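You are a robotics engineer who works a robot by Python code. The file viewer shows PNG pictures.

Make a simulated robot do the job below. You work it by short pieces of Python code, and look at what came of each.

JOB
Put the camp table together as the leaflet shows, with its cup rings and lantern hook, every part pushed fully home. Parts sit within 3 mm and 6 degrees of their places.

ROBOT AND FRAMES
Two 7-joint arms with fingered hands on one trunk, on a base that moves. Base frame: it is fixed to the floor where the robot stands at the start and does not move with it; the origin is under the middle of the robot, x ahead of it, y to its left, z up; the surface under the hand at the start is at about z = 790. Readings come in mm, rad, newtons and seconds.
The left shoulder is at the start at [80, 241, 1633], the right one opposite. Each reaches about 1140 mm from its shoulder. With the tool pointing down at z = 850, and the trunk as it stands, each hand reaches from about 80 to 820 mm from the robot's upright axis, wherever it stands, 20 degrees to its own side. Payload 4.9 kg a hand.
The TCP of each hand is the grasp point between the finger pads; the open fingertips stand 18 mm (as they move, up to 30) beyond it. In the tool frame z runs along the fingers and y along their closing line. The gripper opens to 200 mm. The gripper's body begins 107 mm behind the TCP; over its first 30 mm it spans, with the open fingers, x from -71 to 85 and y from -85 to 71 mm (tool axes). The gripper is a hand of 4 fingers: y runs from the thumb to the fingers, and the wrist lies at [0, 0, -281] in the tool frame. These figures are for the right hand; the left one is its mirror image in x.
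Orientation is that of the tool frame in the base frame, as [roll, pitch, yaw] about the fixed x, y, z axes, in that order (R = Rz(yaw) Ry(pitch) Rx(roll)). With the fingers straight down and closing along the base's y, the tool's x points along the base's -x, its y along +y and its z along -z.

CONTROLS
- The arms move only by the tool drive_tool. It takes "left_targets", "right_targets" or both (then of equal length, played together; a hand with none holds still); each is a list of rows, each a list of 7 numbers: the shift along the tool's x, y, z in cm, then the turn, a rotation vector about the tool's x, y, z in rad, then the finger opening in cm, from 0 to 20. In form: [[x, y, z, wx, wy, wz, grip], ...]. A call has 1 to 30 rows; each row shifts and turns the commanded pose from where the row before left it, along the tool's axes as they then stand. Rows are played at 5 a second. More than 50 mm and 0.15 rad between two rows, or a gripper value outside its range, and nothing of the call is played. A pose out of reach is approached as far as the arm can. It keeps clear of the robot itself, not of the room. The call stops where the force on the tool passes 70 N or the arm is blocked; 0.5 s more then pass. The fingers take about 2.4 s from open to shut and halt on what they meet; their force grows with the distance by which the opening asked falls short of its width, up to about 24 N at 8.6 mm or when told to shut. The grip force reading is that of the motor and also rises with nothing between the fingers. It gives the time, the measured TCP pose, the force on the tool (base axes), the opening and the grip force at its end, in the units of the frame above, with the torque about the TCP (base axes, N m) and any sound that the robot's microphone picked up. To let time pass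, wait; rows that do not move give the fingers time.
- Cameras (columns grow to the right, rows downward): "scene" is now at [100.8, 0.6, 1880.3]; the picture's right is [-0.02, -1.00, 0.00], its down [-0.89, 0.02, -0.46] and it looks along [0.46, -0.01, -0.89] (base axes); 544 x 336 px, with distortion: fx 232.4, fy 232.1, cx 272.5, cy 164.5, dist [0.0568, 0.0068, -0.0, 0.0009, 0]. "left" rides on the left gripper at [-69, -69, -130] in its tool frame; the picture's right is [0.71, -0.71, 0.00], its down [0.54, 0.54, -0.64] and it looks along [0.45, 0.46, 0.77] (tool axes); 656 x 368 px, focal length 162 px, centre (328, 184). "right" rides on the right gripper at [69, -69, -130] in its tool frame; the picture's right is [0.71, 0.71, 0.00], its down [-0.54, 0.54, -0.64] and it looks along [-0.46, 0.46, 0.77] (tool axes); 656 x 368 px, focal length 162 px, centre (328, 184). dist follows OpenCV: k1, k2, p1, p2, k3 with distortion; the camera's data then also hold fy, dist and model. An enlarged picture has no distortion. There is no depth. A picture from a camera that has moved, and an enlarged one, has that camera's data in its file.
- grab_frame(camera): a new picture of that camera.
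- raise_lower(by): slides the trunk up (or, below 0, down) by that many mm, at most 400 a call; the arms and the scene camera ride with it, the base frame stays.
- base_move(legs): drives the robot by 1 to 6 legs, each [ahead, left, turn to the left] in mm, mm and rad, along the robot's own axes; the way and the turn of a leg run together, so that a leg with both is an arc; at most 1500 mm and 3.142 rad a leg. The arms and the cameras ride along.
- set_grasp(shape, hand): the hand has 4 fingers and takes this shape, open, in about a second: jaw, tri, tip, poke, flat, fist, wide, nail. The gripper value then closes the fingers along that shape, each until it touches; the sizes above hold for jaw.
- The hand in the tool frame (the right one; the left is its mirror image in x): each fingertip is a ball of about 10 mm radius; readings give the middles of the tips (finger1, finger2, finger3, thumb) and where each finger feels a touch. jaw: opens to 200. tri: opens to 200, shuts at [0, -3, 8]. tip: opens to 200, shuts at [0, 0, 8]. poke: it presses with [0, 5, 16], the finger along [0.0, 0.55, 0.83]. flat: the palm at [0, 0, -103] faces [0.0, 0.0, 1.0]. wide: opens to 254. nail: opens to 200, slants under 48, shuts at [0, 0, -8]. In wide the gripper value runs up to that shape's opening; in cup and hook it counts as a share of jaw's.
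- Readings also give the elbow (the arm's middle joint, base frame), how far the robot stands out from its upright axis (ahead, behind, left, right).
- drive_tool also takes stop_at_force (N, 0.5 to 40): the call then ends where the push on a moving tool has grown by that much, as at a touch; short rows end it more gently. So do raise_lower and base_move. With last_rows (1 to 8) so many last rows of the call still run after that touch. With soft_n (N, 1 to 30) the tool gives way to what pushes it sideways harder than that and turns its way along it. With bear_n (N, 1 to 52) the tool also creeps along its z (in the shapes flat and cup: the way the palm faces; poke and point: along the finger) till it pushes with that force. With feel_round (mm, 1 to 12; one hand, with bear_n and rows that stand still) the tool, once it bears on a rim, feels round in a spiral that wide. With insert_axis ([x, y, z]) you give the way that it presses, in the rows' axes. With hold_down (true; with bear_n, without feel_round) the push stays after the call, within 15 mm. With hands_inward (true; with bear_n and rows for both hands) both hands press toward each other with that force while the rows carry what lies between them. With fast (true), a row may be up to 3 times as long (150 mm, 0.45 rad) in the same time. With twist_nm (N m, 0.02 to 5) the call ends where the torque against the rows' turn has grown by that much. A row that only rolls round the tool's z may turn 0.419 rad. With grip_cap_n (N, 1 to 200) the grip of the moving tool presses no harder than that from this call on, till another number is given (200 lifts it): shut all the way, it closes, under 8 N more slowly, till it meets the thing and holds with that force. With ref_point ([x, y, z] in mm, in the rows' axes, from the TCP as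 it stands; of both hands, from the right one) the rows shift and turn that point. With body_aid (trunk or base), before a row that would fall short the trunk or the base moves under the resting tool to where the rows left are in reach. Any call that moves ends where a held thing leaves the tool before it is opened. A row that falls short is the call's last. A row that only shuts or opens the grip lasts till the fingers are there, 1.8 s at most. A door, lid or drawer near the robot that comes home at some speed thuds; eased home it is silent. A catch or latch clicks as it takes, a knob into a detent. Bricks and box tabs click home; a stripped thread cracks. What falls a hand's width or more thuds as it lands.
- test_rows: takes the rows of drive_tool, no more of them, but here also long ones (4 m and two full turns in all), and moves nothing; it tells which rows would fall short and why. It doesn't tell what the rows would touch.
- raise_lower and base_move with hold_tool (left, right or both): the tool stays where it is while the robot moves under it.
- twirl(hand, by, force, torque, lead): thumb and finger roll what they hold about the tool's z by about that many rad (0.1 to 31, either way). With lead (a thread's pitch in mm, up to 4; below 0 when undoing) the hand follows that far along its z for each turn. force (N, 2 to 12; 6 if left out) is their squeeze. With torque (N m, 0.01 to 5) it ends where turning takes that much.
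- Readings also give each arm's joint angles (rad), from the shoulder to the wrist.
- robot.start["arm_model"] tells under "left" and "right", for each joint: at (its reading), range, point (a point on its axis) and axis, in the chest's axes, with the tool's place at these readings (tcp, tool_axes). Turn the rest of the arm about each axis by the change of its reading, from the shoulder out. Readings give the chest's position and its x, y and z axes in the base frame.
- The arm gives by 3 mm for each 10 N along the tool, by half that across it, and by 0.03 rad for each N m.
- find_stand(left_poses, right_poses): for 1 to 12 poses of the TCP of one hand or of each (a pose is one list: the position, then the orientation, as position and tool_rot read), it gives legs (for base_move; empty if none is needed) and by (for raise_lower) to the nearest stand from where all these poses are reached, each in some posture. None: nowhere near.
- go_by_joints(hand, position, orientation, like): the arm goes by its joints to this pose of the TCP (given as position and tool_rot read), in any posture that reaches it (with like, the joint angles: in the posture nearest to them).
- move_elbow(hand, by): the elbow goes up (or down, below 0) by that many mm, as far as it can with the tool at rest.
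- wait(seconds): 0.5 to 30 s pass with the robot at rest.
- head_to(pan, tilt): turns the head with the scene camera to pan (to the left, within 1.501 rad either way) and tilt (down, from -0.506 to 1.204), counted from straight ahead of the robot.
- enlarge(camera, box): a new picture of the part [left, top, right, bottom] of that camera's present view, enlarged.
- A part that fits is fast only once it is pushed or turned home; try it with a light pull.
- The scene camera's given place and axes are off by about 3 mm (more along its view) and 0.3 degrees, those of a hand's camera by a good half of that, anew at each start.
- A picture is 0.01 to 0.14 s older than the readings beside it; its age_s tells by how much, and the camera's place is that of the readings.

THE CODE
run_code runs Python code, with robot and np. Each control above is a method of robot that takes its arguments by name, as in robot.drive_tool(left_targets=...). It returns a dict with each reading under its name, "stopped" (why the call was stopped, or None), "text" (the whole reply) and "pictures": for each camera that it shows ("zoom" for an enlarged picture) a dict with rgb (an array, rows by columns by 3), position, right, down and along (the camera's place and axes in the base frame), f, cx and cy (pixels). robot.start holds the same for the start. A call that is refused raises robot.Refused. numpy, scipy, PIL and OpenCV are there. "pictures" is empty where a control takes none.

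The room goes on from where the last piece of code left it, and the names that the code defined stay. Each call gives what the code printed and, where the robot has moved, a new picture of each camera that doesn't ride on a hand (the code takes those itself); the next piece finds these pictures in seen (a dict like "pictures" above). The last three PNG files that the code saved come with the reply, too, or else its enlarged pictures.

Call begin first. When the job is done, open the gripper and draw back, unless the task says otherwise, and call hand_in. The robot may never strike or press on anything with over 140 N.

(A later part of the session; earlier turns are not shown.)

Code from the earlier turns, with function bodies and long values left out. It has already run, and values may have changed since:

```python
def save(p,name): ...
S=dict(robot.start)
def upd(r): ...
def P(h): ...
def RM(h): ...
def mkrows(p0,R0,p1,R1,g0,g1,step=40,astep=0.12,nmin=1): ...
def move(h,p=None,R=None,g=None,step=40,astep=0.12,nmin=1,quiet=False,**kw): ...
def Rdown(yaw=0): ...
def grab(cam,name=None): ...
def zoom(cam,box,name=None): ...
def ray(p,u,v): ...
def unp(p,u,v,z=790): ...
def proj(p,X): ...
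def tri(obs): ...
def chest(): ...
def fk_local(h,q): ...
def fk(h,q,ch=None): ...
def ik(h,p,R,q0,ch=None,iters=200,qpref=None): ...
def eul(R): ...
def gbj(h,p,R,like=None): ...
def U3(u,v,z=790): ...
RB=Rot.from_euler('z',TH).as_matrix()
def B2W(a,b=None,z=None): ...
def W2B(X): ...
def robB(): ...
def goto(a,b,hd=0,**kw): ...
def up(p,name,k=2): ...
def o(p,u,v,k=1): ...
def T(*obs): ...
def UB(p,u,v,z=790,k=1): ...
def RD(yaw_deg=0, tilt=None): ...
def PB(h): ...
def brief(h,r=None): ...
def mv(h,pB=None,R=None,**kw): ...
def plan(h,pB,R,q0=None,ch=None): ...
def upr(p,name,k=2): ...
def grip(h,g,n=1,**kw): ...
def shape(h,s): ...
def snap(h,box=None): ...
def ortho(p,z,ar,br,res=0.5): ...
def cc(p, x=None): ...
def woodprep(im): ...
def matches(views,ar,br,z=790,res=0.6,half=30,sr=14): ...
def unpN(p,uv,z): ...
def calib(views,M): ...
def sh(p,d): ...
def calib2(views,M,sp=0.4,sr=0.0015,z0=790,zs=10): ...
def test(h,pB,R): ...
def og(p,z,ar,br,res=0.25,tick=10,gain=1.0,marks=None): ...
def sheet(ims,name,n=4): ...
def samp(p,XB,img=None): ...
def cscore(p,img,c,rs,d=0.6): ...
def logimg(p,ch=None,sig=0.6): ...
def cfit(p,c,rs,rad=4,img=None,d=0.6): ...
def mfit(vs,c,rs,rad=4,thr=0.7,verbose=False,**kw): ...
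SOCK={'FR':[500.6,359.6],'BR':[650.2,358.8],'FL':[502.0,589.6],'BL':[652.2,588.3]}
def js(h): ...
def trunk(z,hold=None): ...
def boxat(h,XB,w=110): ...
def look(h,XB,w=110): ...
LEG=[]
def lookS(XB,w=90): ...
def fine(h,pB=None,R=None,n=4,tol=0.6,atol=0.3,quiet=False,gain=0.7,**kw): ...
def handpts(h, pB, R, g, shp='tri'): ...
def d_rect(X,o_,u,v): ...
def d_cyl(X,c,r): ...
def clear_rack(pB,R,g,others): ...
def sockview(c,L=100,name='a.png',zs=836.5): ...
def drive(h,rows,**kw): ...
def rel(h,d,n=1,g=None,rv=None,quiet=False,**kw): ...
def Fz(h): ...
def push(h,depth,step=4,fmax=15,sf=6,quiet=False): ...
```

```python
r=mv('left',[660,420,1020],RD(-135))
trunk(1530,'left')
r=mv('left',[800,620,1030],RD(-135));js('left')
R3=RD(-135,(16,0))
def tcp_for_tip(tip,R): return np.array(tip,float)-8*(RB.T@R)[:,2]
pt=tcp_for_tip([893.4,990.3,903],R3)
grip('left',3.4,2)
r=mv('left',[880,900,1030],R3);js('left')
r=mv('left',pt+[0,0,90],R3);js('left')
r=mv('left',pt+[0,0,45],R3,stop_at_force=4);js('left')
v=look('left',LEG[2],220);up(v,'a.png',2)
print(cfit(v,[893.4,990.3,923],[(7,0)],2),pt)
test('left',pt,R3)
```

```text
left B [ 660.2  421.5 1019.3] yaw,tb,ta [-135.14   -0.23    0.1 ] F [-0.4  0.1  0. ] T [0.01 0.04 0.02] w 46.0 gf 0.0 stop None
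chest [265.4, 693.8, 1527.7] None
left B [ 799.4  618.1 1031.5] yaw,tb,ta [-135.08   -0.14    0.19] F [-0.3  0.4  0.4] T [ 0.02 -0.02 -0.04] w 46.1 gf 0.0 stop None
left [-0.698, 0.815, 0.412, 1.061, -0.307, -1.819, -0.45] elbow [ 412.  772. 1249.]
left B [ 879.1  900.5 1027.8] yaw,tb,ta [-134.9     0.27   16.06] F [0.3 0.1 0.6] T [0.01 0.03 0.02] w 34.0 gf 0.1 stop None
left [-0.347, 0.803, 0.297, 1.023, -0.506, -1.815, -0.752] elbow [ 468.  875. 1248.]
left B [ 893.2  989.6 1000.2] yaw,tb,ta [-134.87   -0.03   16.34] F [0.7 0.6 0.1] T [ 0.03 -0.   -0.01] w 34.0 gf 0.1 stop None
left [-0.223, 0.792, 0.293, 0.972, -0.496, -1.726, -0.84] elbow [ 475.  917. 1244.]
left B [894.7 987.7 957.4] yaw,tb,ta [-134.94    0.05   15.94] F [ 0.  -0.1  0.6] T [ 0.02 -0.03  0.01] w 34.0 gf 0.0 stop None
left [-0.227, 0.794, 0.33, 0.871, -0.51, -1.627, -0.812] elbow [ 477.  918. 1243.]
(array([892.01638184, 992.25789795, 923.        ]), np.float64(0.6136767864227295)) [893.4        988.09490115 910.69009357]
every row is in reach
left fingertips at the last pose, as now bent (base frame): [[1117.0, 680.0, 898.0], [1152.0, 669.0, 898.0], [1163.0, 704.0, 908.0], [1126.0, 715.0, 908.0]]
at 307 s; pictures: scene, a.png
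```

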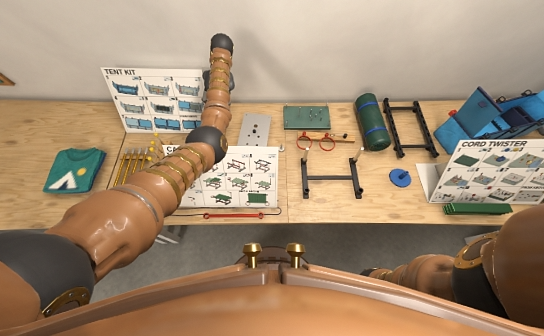

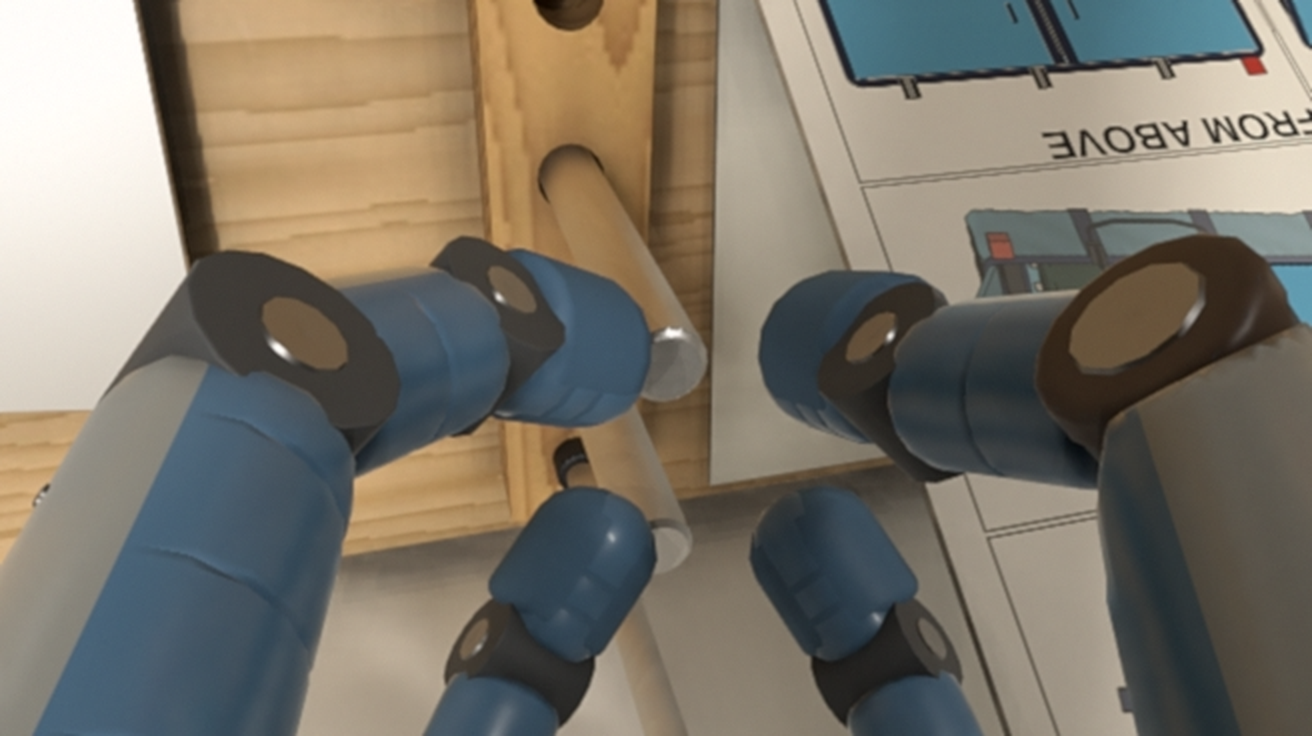

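```python
pt=tcp_for_tip([892.6,991.3,903],R3)
r=mv('left',pt+[0,0,20],R3,stop_at_force=3);assert not r['stopped']
r=mv('left',pt,R3,stop_at_force=3);assert not r['stopped']
r=grip('left',0,3);brief('left');print(S.get('left_touch'))
v=look('left',[893,990,880],220);up(v,'a.png',2)
r=rel('left',[0,0,45],5,stop_at_force=8);assert not r['stopped']
v=look('left',[893,990,925],220);up(v,'b.png',2)
```

```text
left B [891.4 989.2 929.7] yaw,tb,ta [-134.94    0.05   15.94] F [-0.7 -0.7 -0.4] T [-0.03 -0.01 -0.01] w 34.0 gf 0.1 stop None
left B [892.3 987.7 910.9] yaw,tb,ta [-135.15   -0.43   16.01] F [0.9 0.4 0.1] T [ 0.02 -0.01 -0.03] w 34.0 gf 0.1 stop None
left B [892.3 987.5 910.8] yaw,tb,ta [-135.17   -0.39   15.89] F [ 0.2 -0.6  0.7] T [-0.08  0.05  0.  ] w 12.0 gf 24.1 stop None
[[-9.0, -0.1, 9.3], [-0.7, 7.6, 8.6], [7.7, 0.5, 5.5], [0.7, -8.8, 6.1]]
left B [894.3 989.6 956.5] yaw,tb,ta [-135.15   -0.47   15.97] F [-0.4 -0.7 -0.4] T [-0.    0.01 -0.03] w 12.1 gf 23.5 stop None
at 313 s; pictures: scene, a.png, b.png
```

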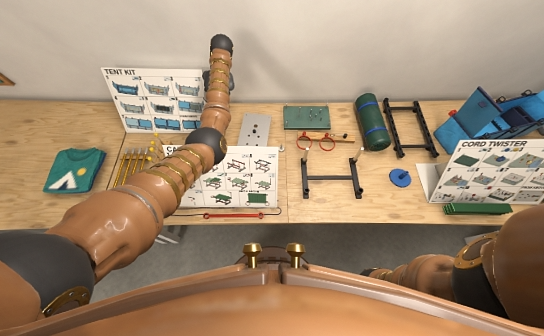

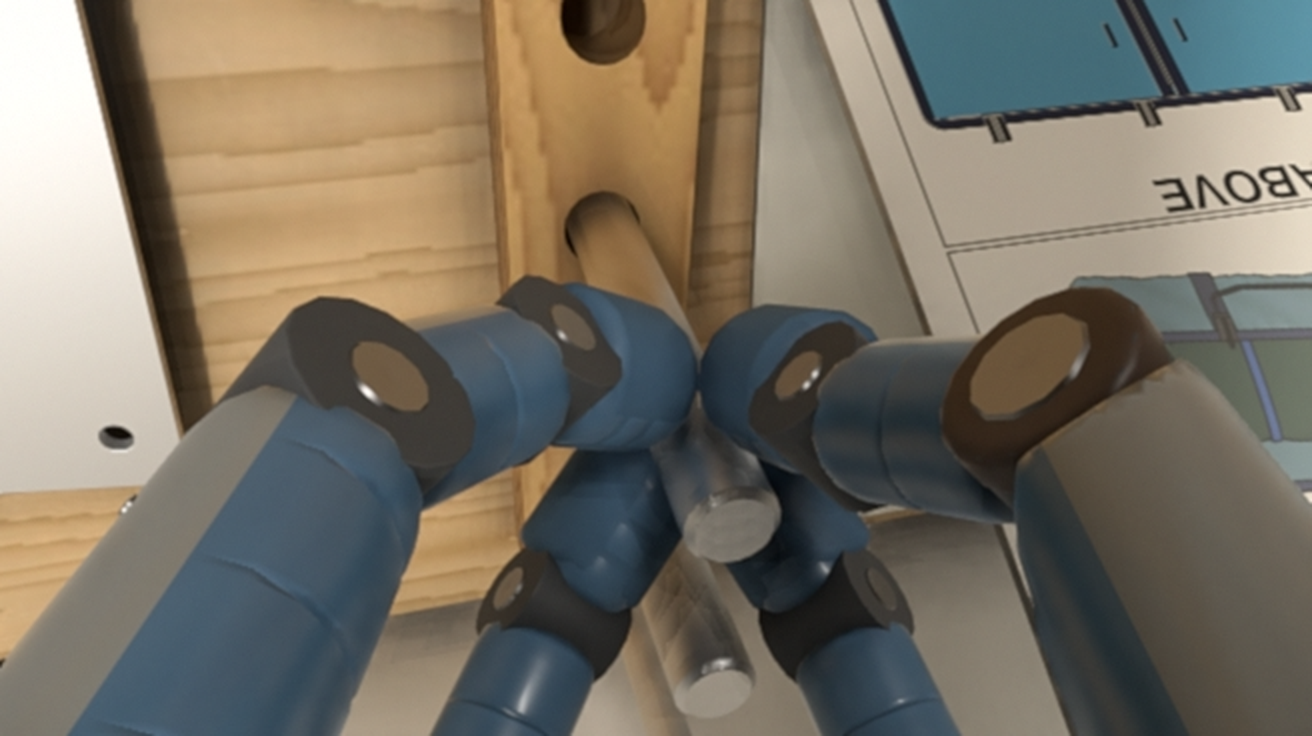

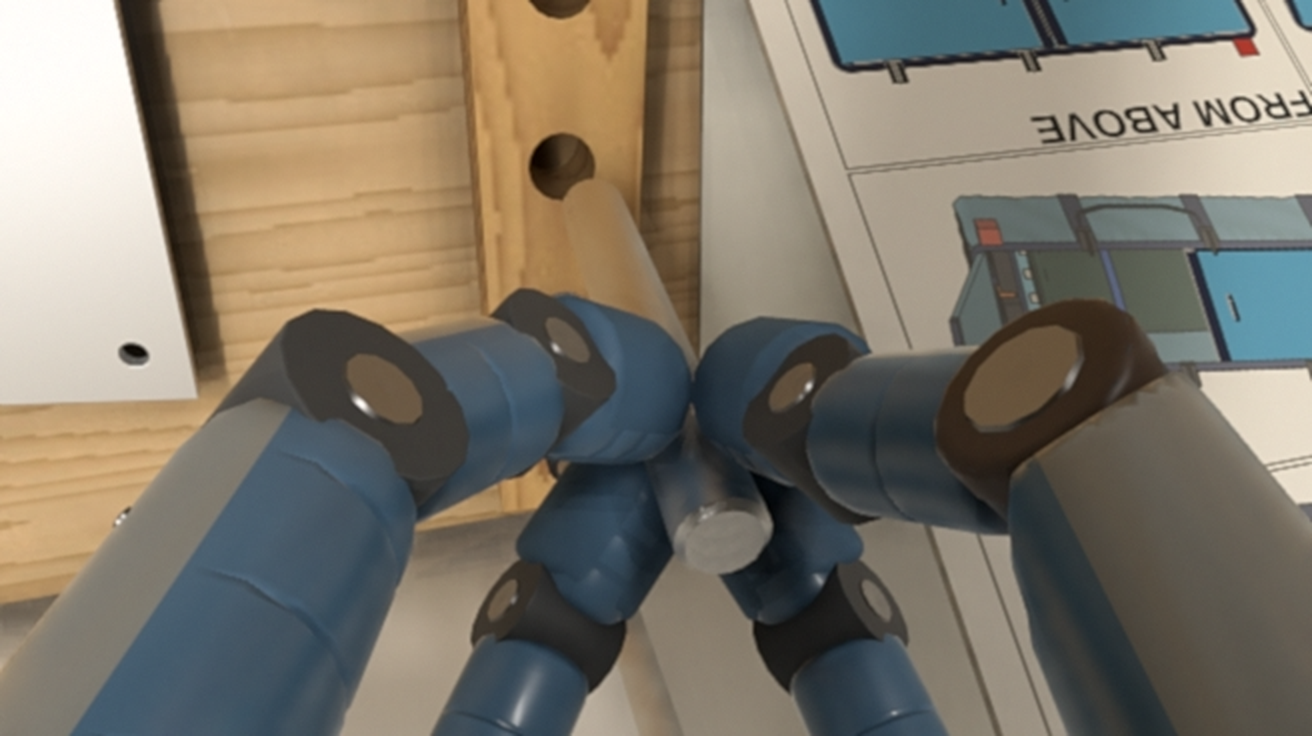

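```python
r=mv('left',[885,975,1075],R3)
r=mv('left',[790,600,1075],R3)
r=mv('left',[600,520,1075],R3);js('left')
r=mv('left',[502,560,1040],R3);js('left')
r=mv('left',[502,587.4,975],R3);js('left')
r=mv('left',[502,587.4,955],R3,stop_at_force=4)
v,sc=sockview(SOCK['FL'],111.5)
```

```text
left B [ 886.1  974.8 1074.9] yaw,tb,ta [-135.09    0.26   15.86] F [ 0.1  0.  -0.3] T [ 0.01  0.03 -0.02] w 12.1 gf 23.8 stop None
left B [ 787.7  598.2 1073.1] yaw,tb,ta [-134.69   -0.18   16.21] F [ 0.6 -0.2  0.8] T [ 0.02 -0.    0.01] w 12.1 gf 23.9 stop None
left B [ 600.6  521.7 1077.5] yaw,tb,ta [-134.98    0.33   15.9 ] F [-0.2 -0.2  0.1] T [-0.02 -0.01  0.03] w 12.1 gf 24.5 stop None
left [-1.3, 0.826, 0.801, 1.321, -0.862, -2.023, -0.407] elbow [ 256.  656. 1245.]
left B [ 502.8  560.6 1036.5] yaw,tb,ta [-135.26   -0.05   16.02] F [-0.7 -0.6  0.5] T [-0.02  0.04 -0.01] w 12.1 gf 23.8 stop None
left [-1.634, 0.702, 1.075, 1.611, -0.927, -2.016, -0.457] elbow [ 149.  679. 1201.]
left B [503.9 587.7 977.4] yaw,tb,ta [-135.26   -0.     16.06] F [-0.4  0.9 -0.5] T [0.04 0.   0.04] w 12.1 gf 24.6 stop None
left [-1.67, 0.616, 1.147, 1.599, -0.846, -1.941, -0.426] elbow [ 143.  712. 1173.]
left B [500.8 586.7 954.2] yaw,tb,ta [-134.89   -0.03   16.18] F [ 0.9  0.8 -0.8] T [-0.01 -0.04  0.03] w 12.6 gf 24.0 stop None
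socket [502.  589.2 836.5] 1.27 tcp [500.8 586.7 954.2]
at 323 s; pictures: scene, a.png
```

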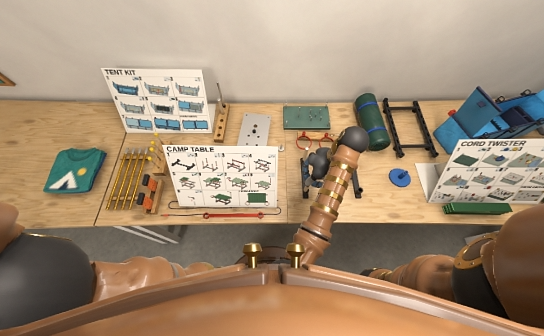

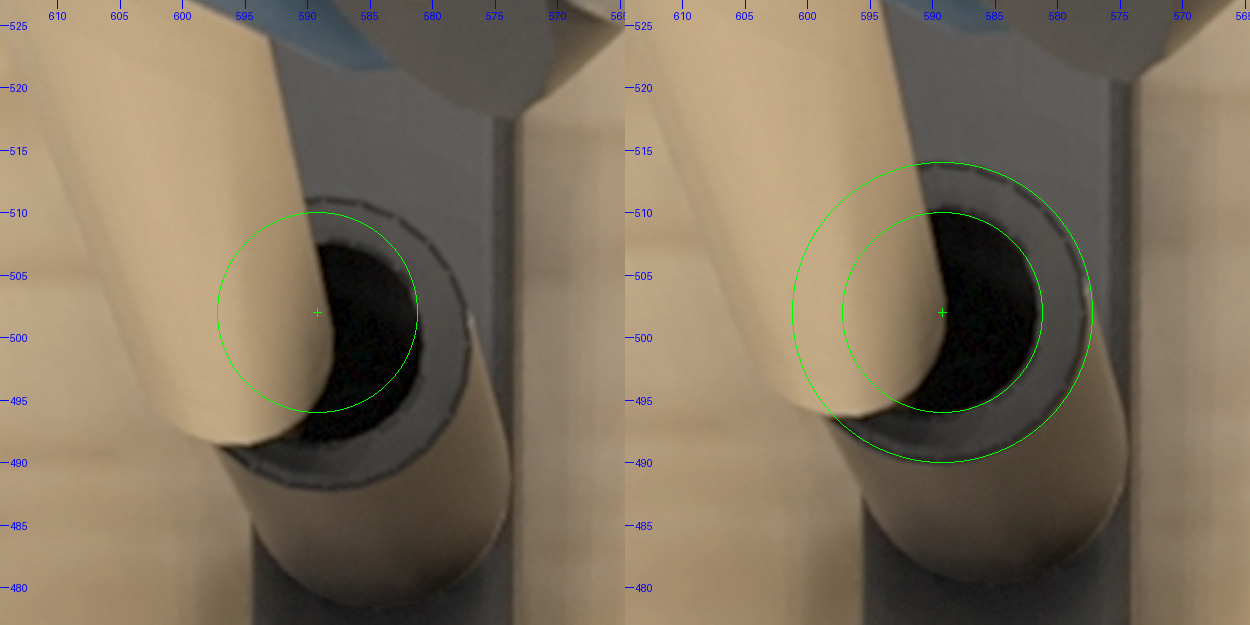

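```python
R3b=RD(-135,(12.1,-0.7))
pt=tcp_for_tip([502,589.3,946.5],R3b)
r=mv('left',pt,R3b,nmin=3,stop_at_force=3)
upd(robot.wait(seconds=0.5))
v,sc=sockview(SOCK['FL'],111.5)
```

```text
left B [501.3 587.1 954.6] yaw,tb,ta [-134.54   -0.97   11.79] F [-0.1 -0.3 -0.7] T [-0.05  0.02  0.01] w 12.6 gf 24.1 stop None
socket [502.7 589.1 836.5] 1.05 tcp [501.6 585.9 955. ]
at 325 s; pictures: scene, a.png
```

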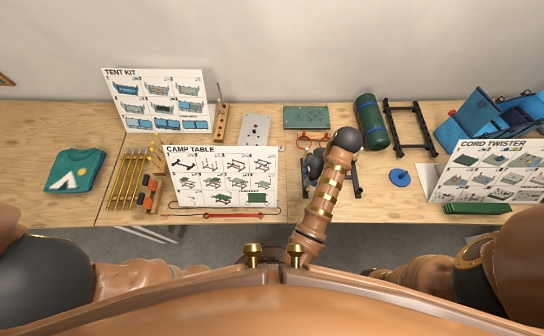

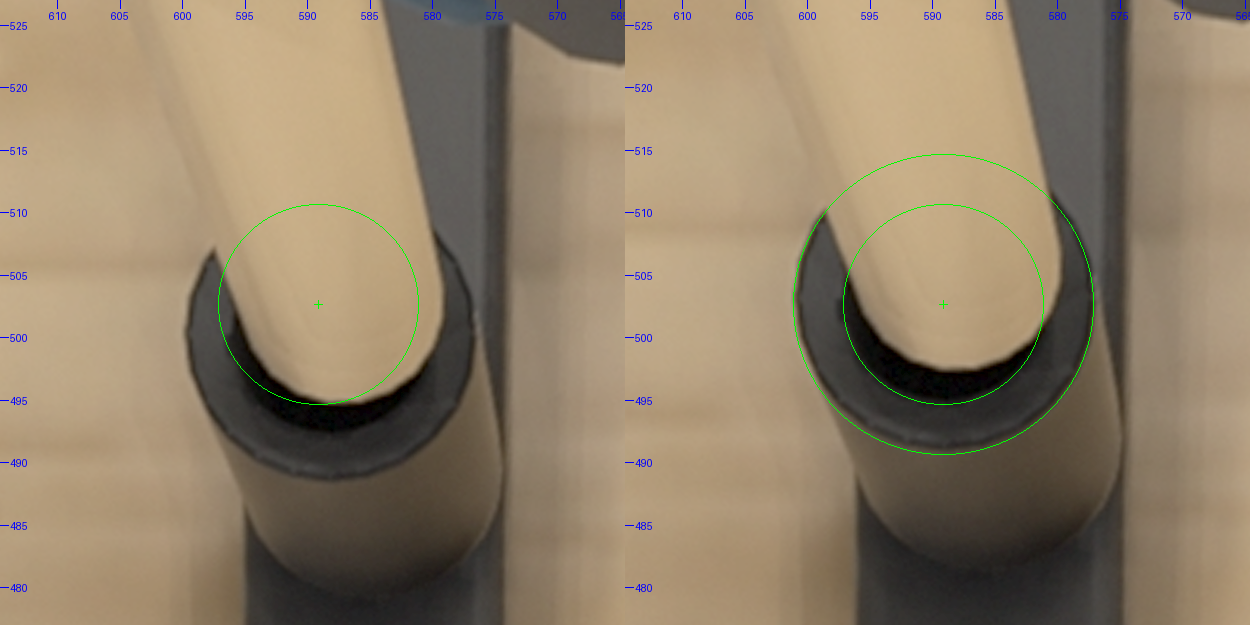

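```python
r=rel('left',[0,1.9,-3.5])
v,sc=sockview(SOCK['FL'],111.5)
push('left',16,4,3,3)
```

```text
left B [501.5 588.3 951. ] yaw,tb,ta [-134.54   -0.97   11.79] F [-0.3  0.2 -0.5] T [-0.03 -0.01  0.03] w 12.7 gf 23.8 stop None
socket [499.3 586.8 836.5] 0.68 tcp [501.5 588.3 951. ]
  z [502.3 588.9 947.4] F [-0.3  0.4  0.1] T [-0.06  0.02 -0.01] 
  z [503.1 589.2 943.9] F [ 0.1 -0.6  0.9] T [ 0.02 -0.03 -0.02] 
  z [502.2 589.3 940.5] F [-0.1 -0.3 -0.3] T [0.01 0.01 0.02] 
  z [501.6 589.1 935.8] F [-0.4  0.1 -0.1] T [-0.05 -0.06 -0.01]
at 329 s; pictures: scene, a.png
```

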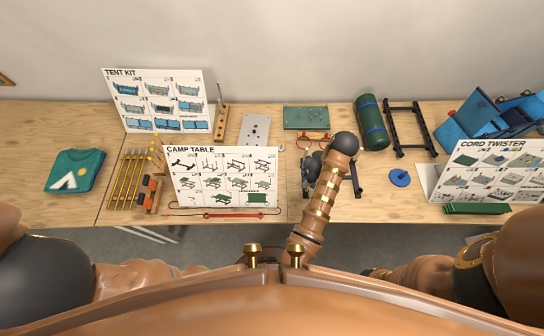

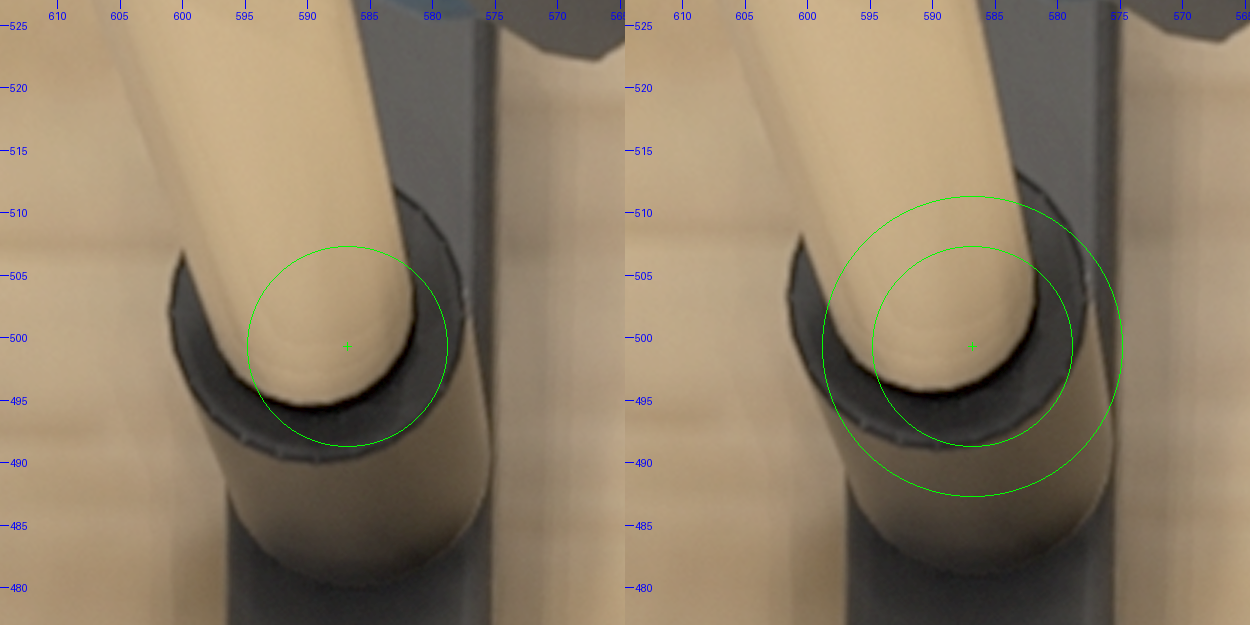

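```python
hd=push('left',28,4,14,12);print(hd)
assert hd
r=rel('left',[0,0,4],2)
grip('left',4.5,2);brief('left')
r=rel('left',[0,0,80],3)
R4=RD(-135,(12,0))
r=mv('left',[600,520,1030],R4)
r=mv('left',[800,620,1040],R4);js('left')
grip('left',3.4,2)
r=mv('left',[900,900,1040],R4);js('left')
pt=tcp_for_tip([938,987.7,903],R4)
r=mv('left',pt+[-8,-10,120],R4,stop_at_force=4);js('left')
r=mv('left',pt+[0,0,45],R4,stop_at_force=3);js('left')
v=look('left',LEG[3],220);up(v,'a.png',2)
print(cfit(v,[938,987.7,923],[(7,0)],2),pt)
test('left',pt,R4)
```

```text
z [500.7 589.2 930.4] F [ 0.6 -0.6  0. ] T [-0.02 -0.02 -0.01] 
  z [503.2 588.8 926.8] F [-0.8  0.1 -0.1] T [-0.02  0.    0.03] 
  z [502.3 589.1 922.7] F [0.3 1.  0.6] T [-0.02 -0.02 -0.04] 
  >> heard: snap
  z [502.6 589.1 918. ] F [ 0.1 -1.1 -0.9] T [0.01 0.02 0.  ] 
  z [502.1 588.4 918. ] F [-1.1 -0.1  7.3] T [0.02 0.04 0.  ] 
  z [502.4 588.2 917.6] F [-2.1  0.3 17.9] T [0.04 0.01 0.03] 
['snap']
left B [502.4 588.3 917.9] yaw,tb,ta [-134.5    -0.92   11.76] F [-3.   0.2  6.7] T [-0.   -0.03  0.04] w 12.9 gf 24.0 stop None
left B [502.4 588.3 918.2] yaw,tb,ta [-134.49   -0.96   11.8 ] F [-0.5 -0.2 -0.7] T [0.01 0.04 0.01] w 45.0 gf 0.0 stop None
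left B [501.9 588.5 996. ] yaw,tb,ta [-134.5    -0.92   11.76] F [ 0.2  0.2 -0.2] T [-0.    0.01  0.01] w 45.0 gf 0.0 stop None
left B [ 602.3  519.4 1029.2] yaw,tb,ta [-135.18    0.08   12.24] F [-0.2 -0.3  0.5] T [-0.   -0.03 -0.03] w 45.0 gf 0.1 stop None
left B [ 798.6  619.3 1040.7] yaw,tb,ta [-135.13   -0.11   11.95] F [ 0.3 -0.3 -0.3] T [ 0.03 -0.    0.02] w 45.0 gf 0.0 stop None
left [-0.913, 1.016, 0.925, 0.906, -0.949, -1.689, -0.567] elbow [ 400.  690. 1320.]
left B [ 897.3  900.8 1038.8] yaw,tb,ta [-135.13   -0.11   11.95] F [ 0.3 -0.3 -0.3] T [0.04 0.   0.02] w 33.6 gf 0.1 stop None
left [-0.559, 0.988, 0.942, 0.974, -0.946, -1.625, -0.972] elbow [ 480.  805. 1309.]
left B [ 930.3  977.  1031.1] yaw,tb,ta [-134.81    0.04   11.87] F [-0.2 -0.1  0.3] T [ 0.04 -0.01  0.02] w 33.6 gf 0.0 stop None
left [-0.382, 1.038, 0.904, 0.799, -0.944, -1.553, -0.99] elbow [ 514.  863. 1328.]
left B [939.4 986.5 956.8] yaw,tb,ta [-135.14    0.13   12.12] F [ 0.5 -0.3  1.3] T [0.01 0.   0.02] w 33.6 gf 0.1 stop None
left [-0.255, 1.063, 0.904, 0.485, -0.984, -1.37, -0.866] elbow [ 531.  913. 1336.]
(array([938.50672455, 988.07812195, 923.        ]), np.float64(0.6022651195526123)) [938.         986.03670647 910.82518081]
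left hand would fall short: row 1 (row 1: the arm is stretched; short by 23.0 mm and 0.0 rad; the last pose is in reach with the trunk moved by -50.0 mm; with body_aid the robot looks for a place from which the rows are in reach)
left fingertips at the last pose, as now bent (base frame): [[1157.0, 665.0, 897.0], [1194.0, 655.0, 896.0], [1203.0, 690.0, 905.0], [1167.0, 701.0, 905.0]]
at 351 s; pictures: scene, a.png
```

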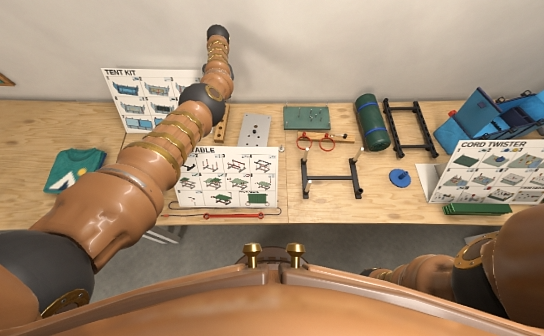

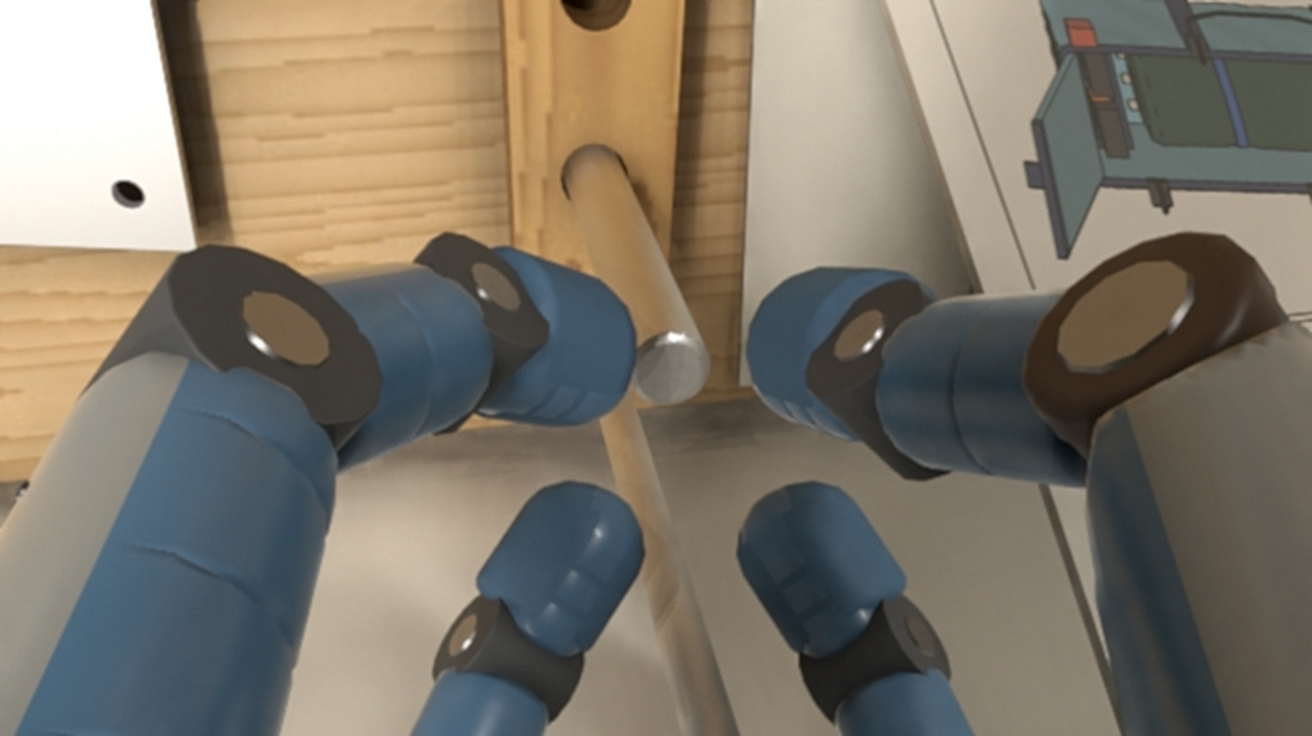

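```python
r=rel('left',[0,0,55],3,stop_at_force=3)
r=upd(robot.raise_lower(by=-70,stop_at_force=3));brief('left');js('left');assert not r['stopped']
pt=tcp_for_tip([938.3,988,903],R4)
r=mv('left',pt+[0,0,20],R4,stop_at_force=3);assert not r['stopped']
r=mv('left',pt,R4,stop_at_force=3);assert not r['stopped'] and not r['short']
r=grip('left',0,3);brief('left');print(S.get('left_touch'))
r=rel('left',[0,0,45],5,stop_at_force=8);assert not r['stopped']
v=look('left',[938,988,925],220);up(v,'a.png',2)
```

```text
left B [ 937.6  988.3 1009.9] yaw,tb,ta [-135.14    0.13   12.12] F [-0.3 -0.1 -0.4] T [0.   0.05 0.01] w 33.6 gf 0.1 stop None
left B [938.1 987.8 940.6] yaw,tb,ta [-135.15    0.21   12.04] F [-0.   0.4  0.8] T [ 0.    0.03 -0.01] w 33.6 gf 0.0 stop None
left [-0.335, 1.059, 0.929, 0.695, -0.977, -1.489, -0.969] elbow [ 525.  880. 1262.]
left B [938.5 985.8 930.2] yaw,tb,ta [-135.25    0.11   12.12] F [-0.3  0.4  0.9] T [-0.    0.01 -0.01] w 33.6 gf 0.1 stop None
left B [937.4 986.6 910.8] yaw,tb,ta [-134.54   -0.06   11.63] F [0.2 0.9 0. ] T [-0.   -0.02  0.01] w 33.6 gf 0.0 stop None
left B [937.3 986.  911. ] yaw,tb,ta [-134.54   -0.06   11.63] F [-0.2 -0.4  0.9] T [-0.02 -0.01  0.  ] w 12.4 gf 24.1 stop None
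[[-9.4, 0.0, 7.6], [-0.6, 7.1, 7.5], [7.0, 1.1, 7.0], [-0.4, -8.3, 6.8]]
left B [939.  986.9 954.7] yaw,tb,ta [-134.52   -0.14   11.71] F [-0.6  0.3  0.6] T [ 0.01 -0.02  0.03] w 12.5 gf 24.8 stop None
at 365 s; pictures: scene, a.png
```

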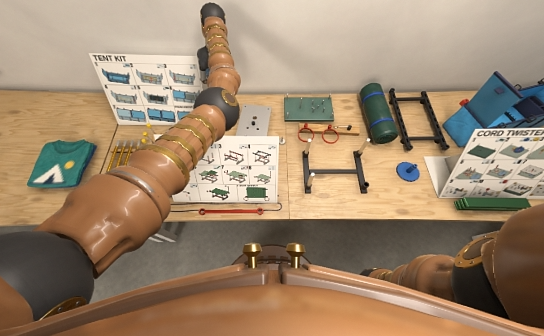

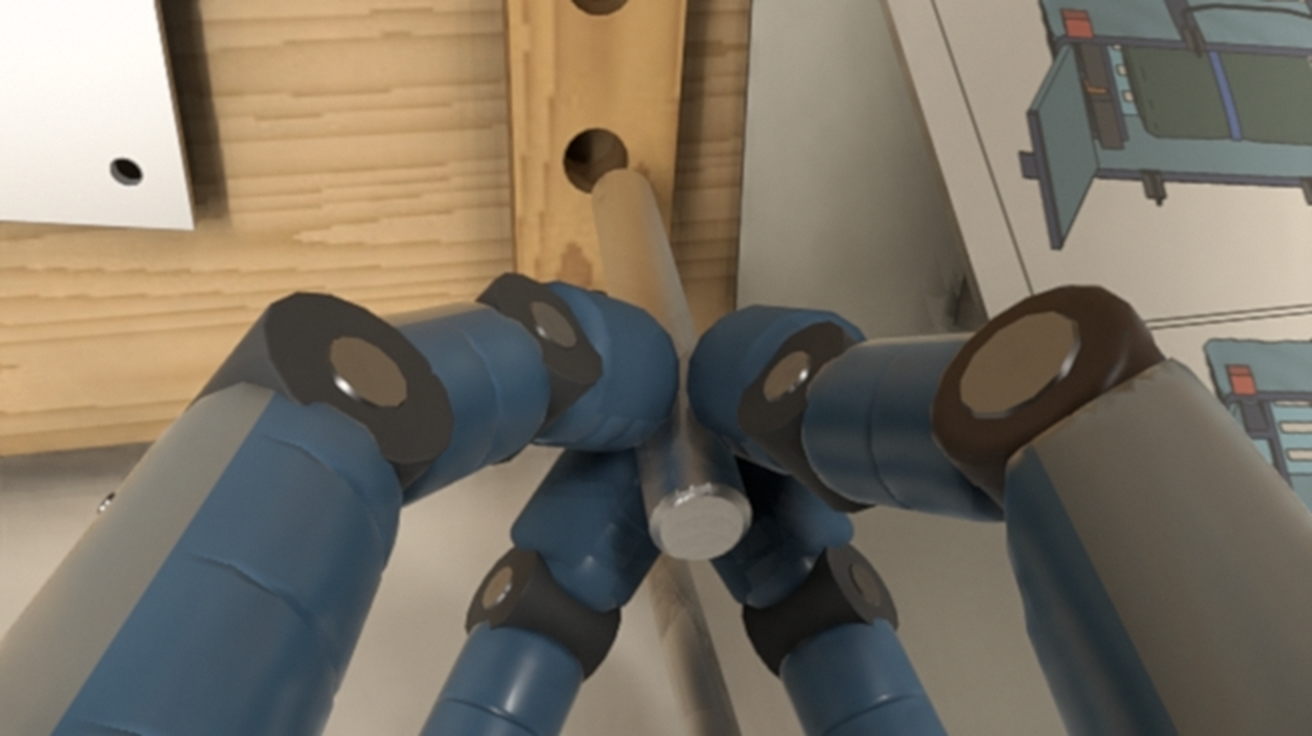

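```python
r=mv('left',[925,975,1020],R4,stop_at_force=4);assert not r['stopped']
r=mv('left',[880,880,1040],R4)
r=mv('left',[790,620,1040],R4);js('left')
r=upd(robot.raise_lower(by=35));brief('left')
r=mv('left',[600,460,1070],R4);js('left')
R4b=RD(-135,(9.5,0))
pt=tcp_for_tip([500,360.3,946.5],R4b)
r=mv('left',pt+[0,0,40],R4b);js('left')
test('left',pt-[0,0,42],R4b)
r=mv('left',pt,R4b,stop_at_force=3)
v,sc=sockview(SOCK['FR'],111.5)
```

```text
left B [ 922.4  971.8 1019.3] yaw,tb,ta [-135.1    -0.11   12.2 ] F [ 0.3 -0.7  0.5] T [-0.    0.04  0.  ] w 12.6 gf 24.3 stop None
left B [ 880.9  882.6 1042.2] yaw,tb,ta [-135.2     0.24   12.16] F [ 0.6  0.4 -0.2] T [-0.07 -0.01  0.01] w 12.6 gf 23.8 stop None
left B [ 793.6  618.5 1039.5] yaw,tb,ta [-135.11    0.18   11.83] F [-0.3  0.7  0.3] T [-0.01  0.03 -0.04] w 12.6 gf 23.5 stop None
left [-0.946, 1.056, 0.902, 1.021, -0.977, -1.81, -0.628] elbow [ 396.  675. 1262.]
left B [ 793.2  617.4 1074.7] yaw,tb,ta [-135.11    0.18   11.83] F [ 0.   0.5 -0.3] T [-0.03  0.01  0.02] w 12.5 gf 24.2 stop None
left B [ 601.5  456.9 1068.8] yaw,tb,ta [-134.6    -0.25   11.95] F [ 0.2 -0.4 -0.7] T [ 0.    0.   -0.02] w 12.7 gf 24.2 stop None
left [-1.379, 1.016, 1.012, 1.199, -1.03, -1.878, -0.387] elbow [ 243.  606. 1276.]
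left B [496.1 360.5 994.1] yaw,tb,ta [-134.9    -0.41    9.98] F [ 0.1 -0.7  0. ] T [-0.01 -0.02 -0.01] w 12.7 gf 23.7 stop None
left [-1.491, 0.974, 0.984, 1.026, -0.902, -1.775, -0.101] elbow [ 197.  605. 1264.]
every row is in reach
left fingertips at the last pose, as now bent (base frame): [[572.0, 195.0, 904.0], [592.0, 190.0, 904.0], [597.0, 208.0, 906.0], [579.0, 214.0, 907.0]]
left B [504.2 359.1 955.5] yaw,tb,ta [-135.05    0.4     8.93] F [-0.7  0.1 -0.6] T [ 0.01 -0.01  0.01] w 12.7 gf 23.8 stop None
socket [500.8 359.3 836.5] 1.08 tcp [504.2 359.1 955.5]
at 379 s; pictures: scene, a.png
```

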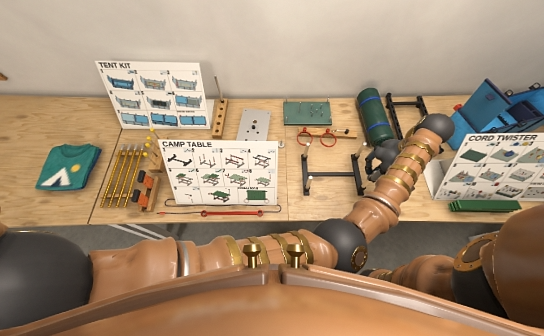

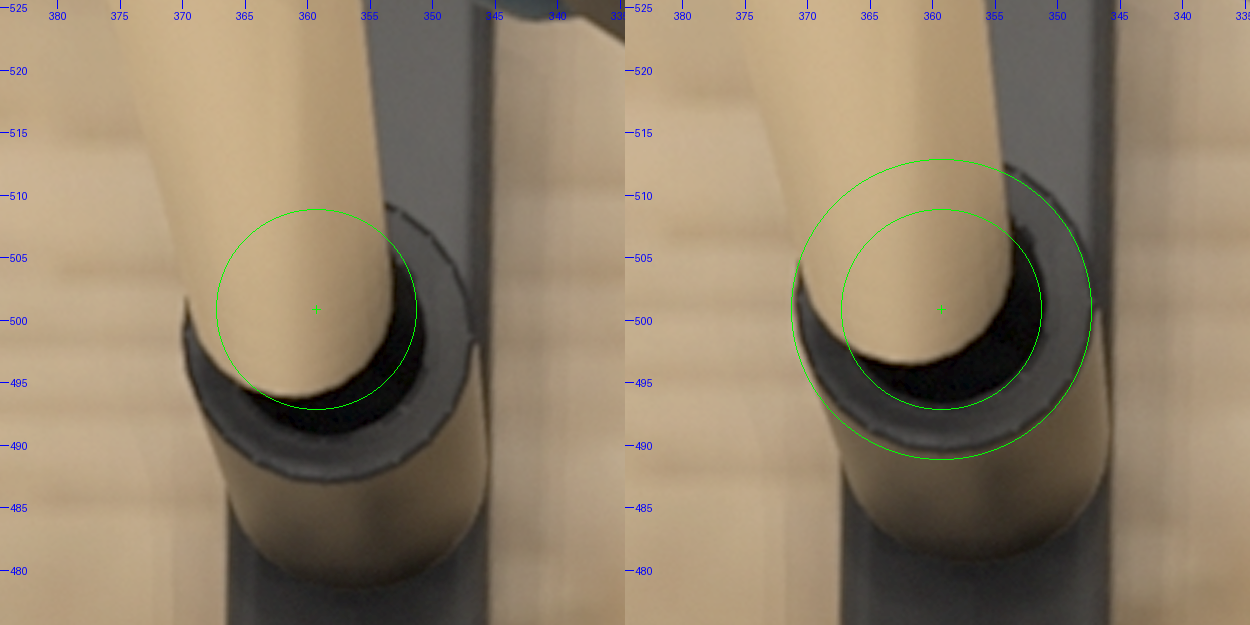

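```python
r=rel('left',[-3.1,-1.2,-3],2,rv=[-0.4,-1.2,0])
upd(robot.wait(seconds=0.5))
v,sc=sockview(SOCK['FR'],111.5)
```

```text
left B [500.9 359.3 951. ] yaw,tb,ta [-134.76   -0.9     8.48] F [ 0.4  0.1 -0.1] T [-0.03 -0.02  0.01] w 12.7 gf 23.8 stop None
socket [500.9 359.9 836.5] 0.92 tcp [501.  359.3 951.1]
at 380 s; pictures: scene, a.png
```

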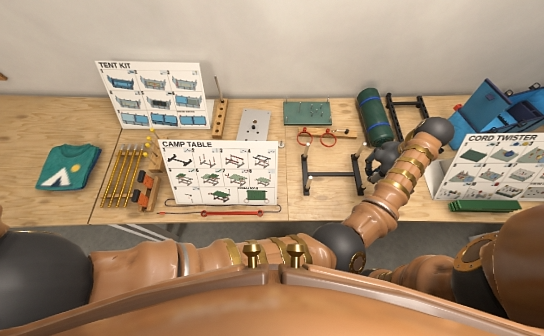

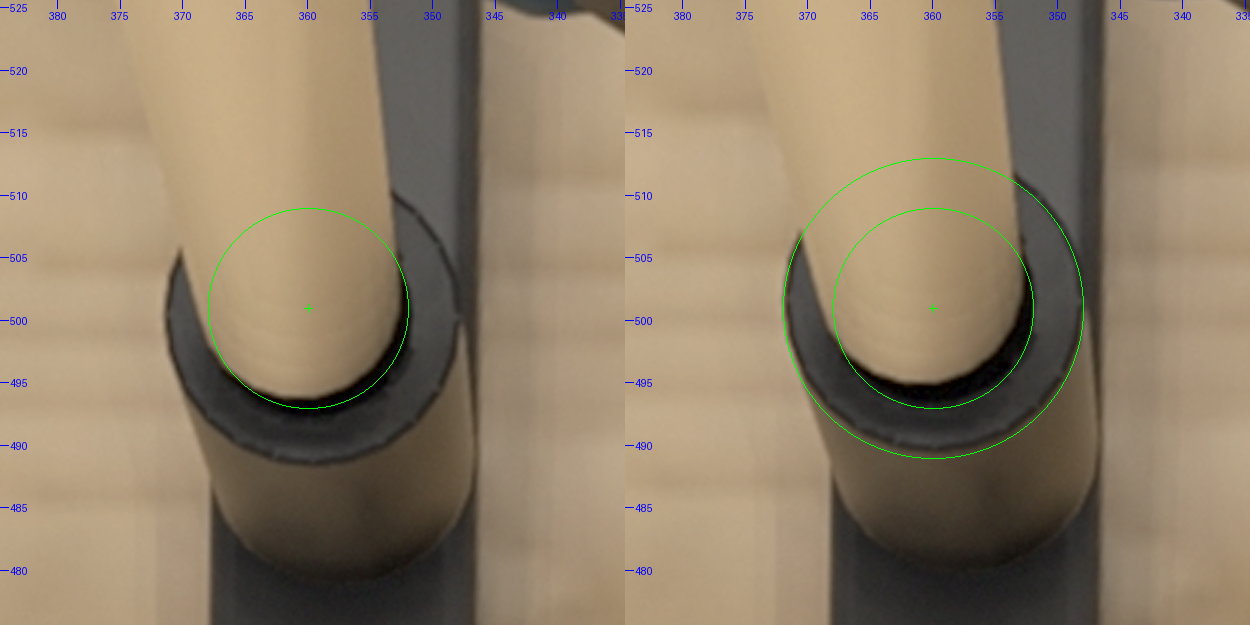

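```python
r=rel('left',[-0.5,-0.7,0])
push('left',16,4,3,3)
assert PB('left')[2]<940
hd=push('left',28,4,14,12);print(hd)
assert hd
r=rel('left',[0,0,4],2)
grip('left',4.5,2);brief('left')
r=rel('left',[0,0,80],3)
r=mv('left',[560,480,1040],RD(-135))
s=lookS([575,475,880],130);up(s,'a.png',2)
```

```text
left B [499.6 358.5 950.7] yaw,tb,ta [-134.76   -0.9     8.48] F [-0.9  0.3 -0.9] T [-0.04 -0.01  0.03] w 12.1 gf 24.0 stop None
  z [499.6 359.4 947.9] F [ 0.  -0.8  0.1] T [-0.03  0.02  0.  ] 
  z [499.9 356.4 942.7] F [0.4 0.  0. ] T [-0.    0.04 -0.01] 
  z [500.1 358.9 939.5] F [-0.9  0.3  0. ] T [0.01 0.03 0.01] 
  z [500.4 358.6 935.1] F [ 0.8 -0.4  0.2] T [-0.03 -0.01  0.01] 
  z [500.4 357.8 932.3] F [-0.5  0.3  0.1] T [0.03 0.03 0.  ] 
  z [500.6 357.7 928.2] F [ 0.9  0.5 -0.1] T [ 0.    0.02 -0.02] 
  z [501.8 357.6 923. ] F [-0.4  0.9 -0.2] T [0.03 0.04 0.03] 
  z [501.5 358.2 918.7] F [-0.3  0.2  0.4] T [-0.04  0.04  0.03] 
  >> heard: snap
  z [500.3 359.9 918.7] F [-1.8  2.4  7.1] T [0.04 0.02 0.  ] 
  z [500.4 359.7 918.4] F [-1.5  2.4 14.5] T [0.03 0.02 0.  ] 
['snap']
left B [500.1 359.8 918.7] yaw,tb,ta [-134.82   -0.91    8.4 ] F [0.9 1.  6.7] T [ 0.02  0.01 -0.01] w 11.9 gf 23.8 stop None
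left B [500.1 359.6 918.6] yaw,tb,ta [-134.83   -0.79    8.44] F [-0.9  0.2 -0.9] T [-0.03 -0.02  0.  ] w 44.3 gf 0.0 stop None
left B [500.9 358.7 994.9] yaw,tb,ta [-134.83   -0.83    8.32] F [-0.2  0.3 -1. ] T [0.01 0.   0.  ] w 44.3 gf 0.0 stop None
left B [ 560.   480.4 1042.7] yaw,tb,ta [-135.31   -0.18    0.31] F [ 1.  -0.8  0. ] T [0.02 0.02 0.03] w 44.3 gf 0.1 stop None
at 396 s; pictures: scene, a.png
```

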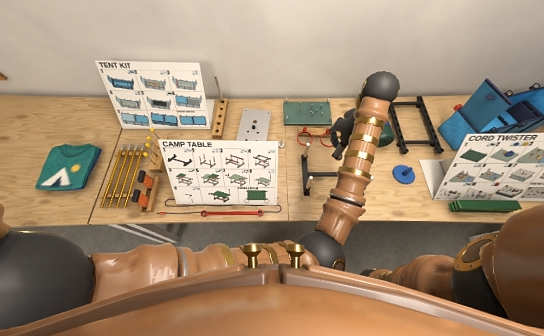

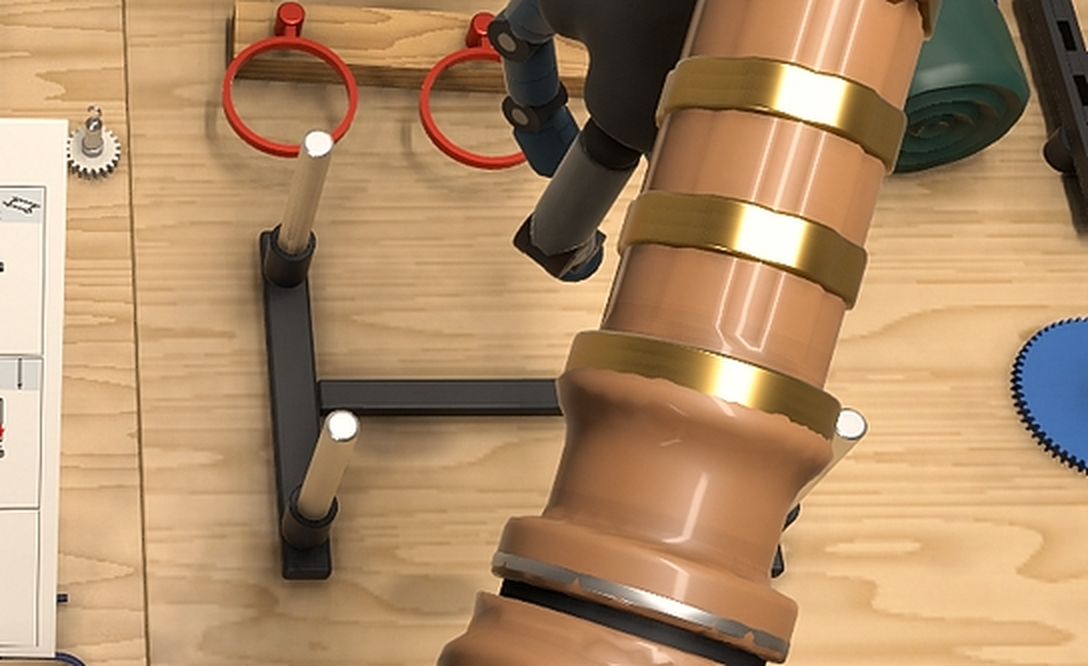

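```python
def settle(): return upd(robot.wait(seconds=0.5))
trunk(1780);brief('left')
r=goto(-90,740)
settle()
r=mv('left',[420,700,1150],RD(-90));js('left')
r=mv('left',[400,905,1120],RD(-45));js('left')
r=mv('left',[400,905,920],RD(-45));js('left');settle()
R1V=[look('left',[408,907,800],330)];up(R1V[0],'a.png',2)
```

```text
chest [265.1, 693.5, 1778.6] None
left B [ 559.9  480.7 1327.2] yaw,tb,ta [-135.31   -0.14    0.35] F [ 0.8 -0.8  0.3] T [ 0.02 -0.01  0.02] w 44.3 gf 0.2 stop None
base [-99.547 742.749  -0.012] None
left B [ 420.   699.2 1148.7] yaw,tb,ta [-90.33  -0.09  -0.06] F [-0.4  0.4 -0.8] T [-0.04 -0.02 -0.01] w 44.3 gf 0.1 stop None
left [-1.663, 0.562, 1.545, 1.74, -0.567, -1.724, 0.03] elbow [   5.  742. 1399.]
left B [ 397.7  902.9 1121.3] yaw,tb,ta [-44.61  -0.23  -0.1 ] F [ 0.   0.5 -0.1] T [-0.02  0.   -0.01] w 44.3 gf 0.0 stop None
left [-1.552, 0.682, 1.981, 1.932, -0.613, -1.607, 0.244] elbow [  26.  714. 1419.]
left B [399.9 910.4 919.8] yaw,tb,ta [-45.01   0.3    0.43] F [-1.1 -0.1  0.3] T [-0.01 -0.   -0.01] w 44.6 gf 0.1 stop None
left [-1.429, 0.538, 2.012, 1.4, -0.525, -1.203, 0.358] elbow [  53.  774. 1387.]
at 409 s; pictures: scene, a.png
```

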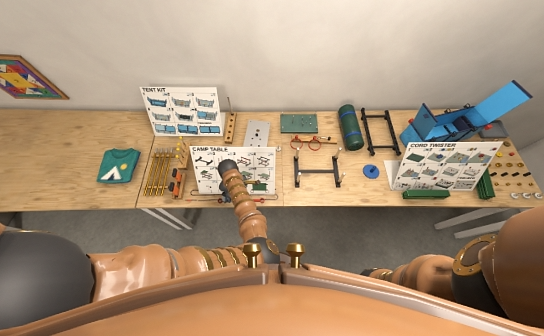

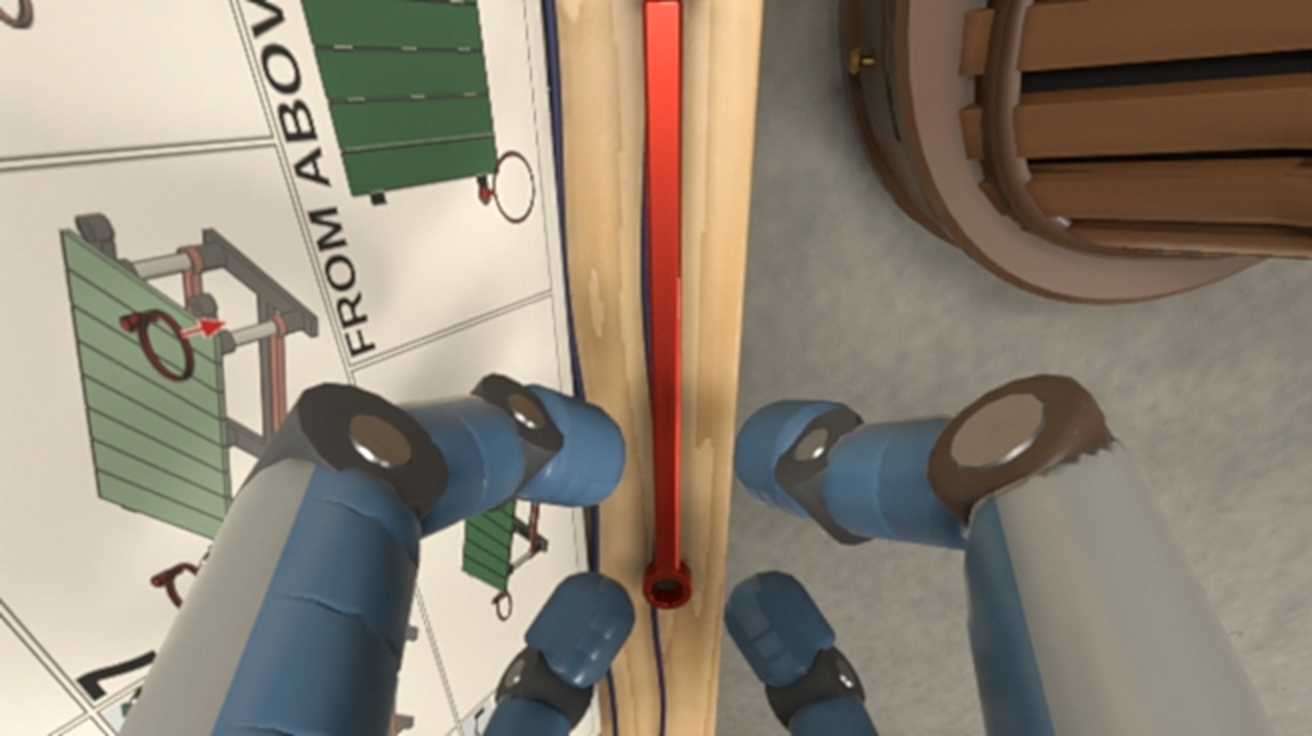

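```python
R1V=[look('left',[408,795,803],110),look('left',[408,1020,803],110),look('left',[408,907,803],140)]
r=mv('left',[400,1000,920],RD(-45));settle()
R1V+=[look('left',[408,1020,803],110),look('left',[408,907,803],140)]
r=mv('left',[400,830,920],RD(-45));settle()
R1V+=[look('left',[408,795,803],110)]
z=806
sheet([og(R1V[0],z,(380,430),(770,820),0.11),og(R1V[5],z,(380,430),(770,820),0.11),og(R1V[4],z,(380,430),(882,932),0.11),og(R1V[1],z,(380,430),(998,1048),0.11),og(R1V[3],z,(380,430),(998,1048),0.11),og(R1V[2],z,(380,430),(882,932),0.11)],'a.png',3)
```

```text
left B [402.9 999.  919.6] yaw,tb,ta [-45.18  -0.11   0.1 ] F [ 0.4  0.4 -0.3] T [0.05 0.01 0.03] w 44.6 gf 0.0 stop None
left B [400.2 828.8 922.3] yaw,tb,ta [-45.07  -0.1   -0.23] F [-0.  -0.3  0.3] T [ 0.    0.   -0.02] w 44.6 gf 0.0 stop None
at 413 s; pictures: scene, a.png
```

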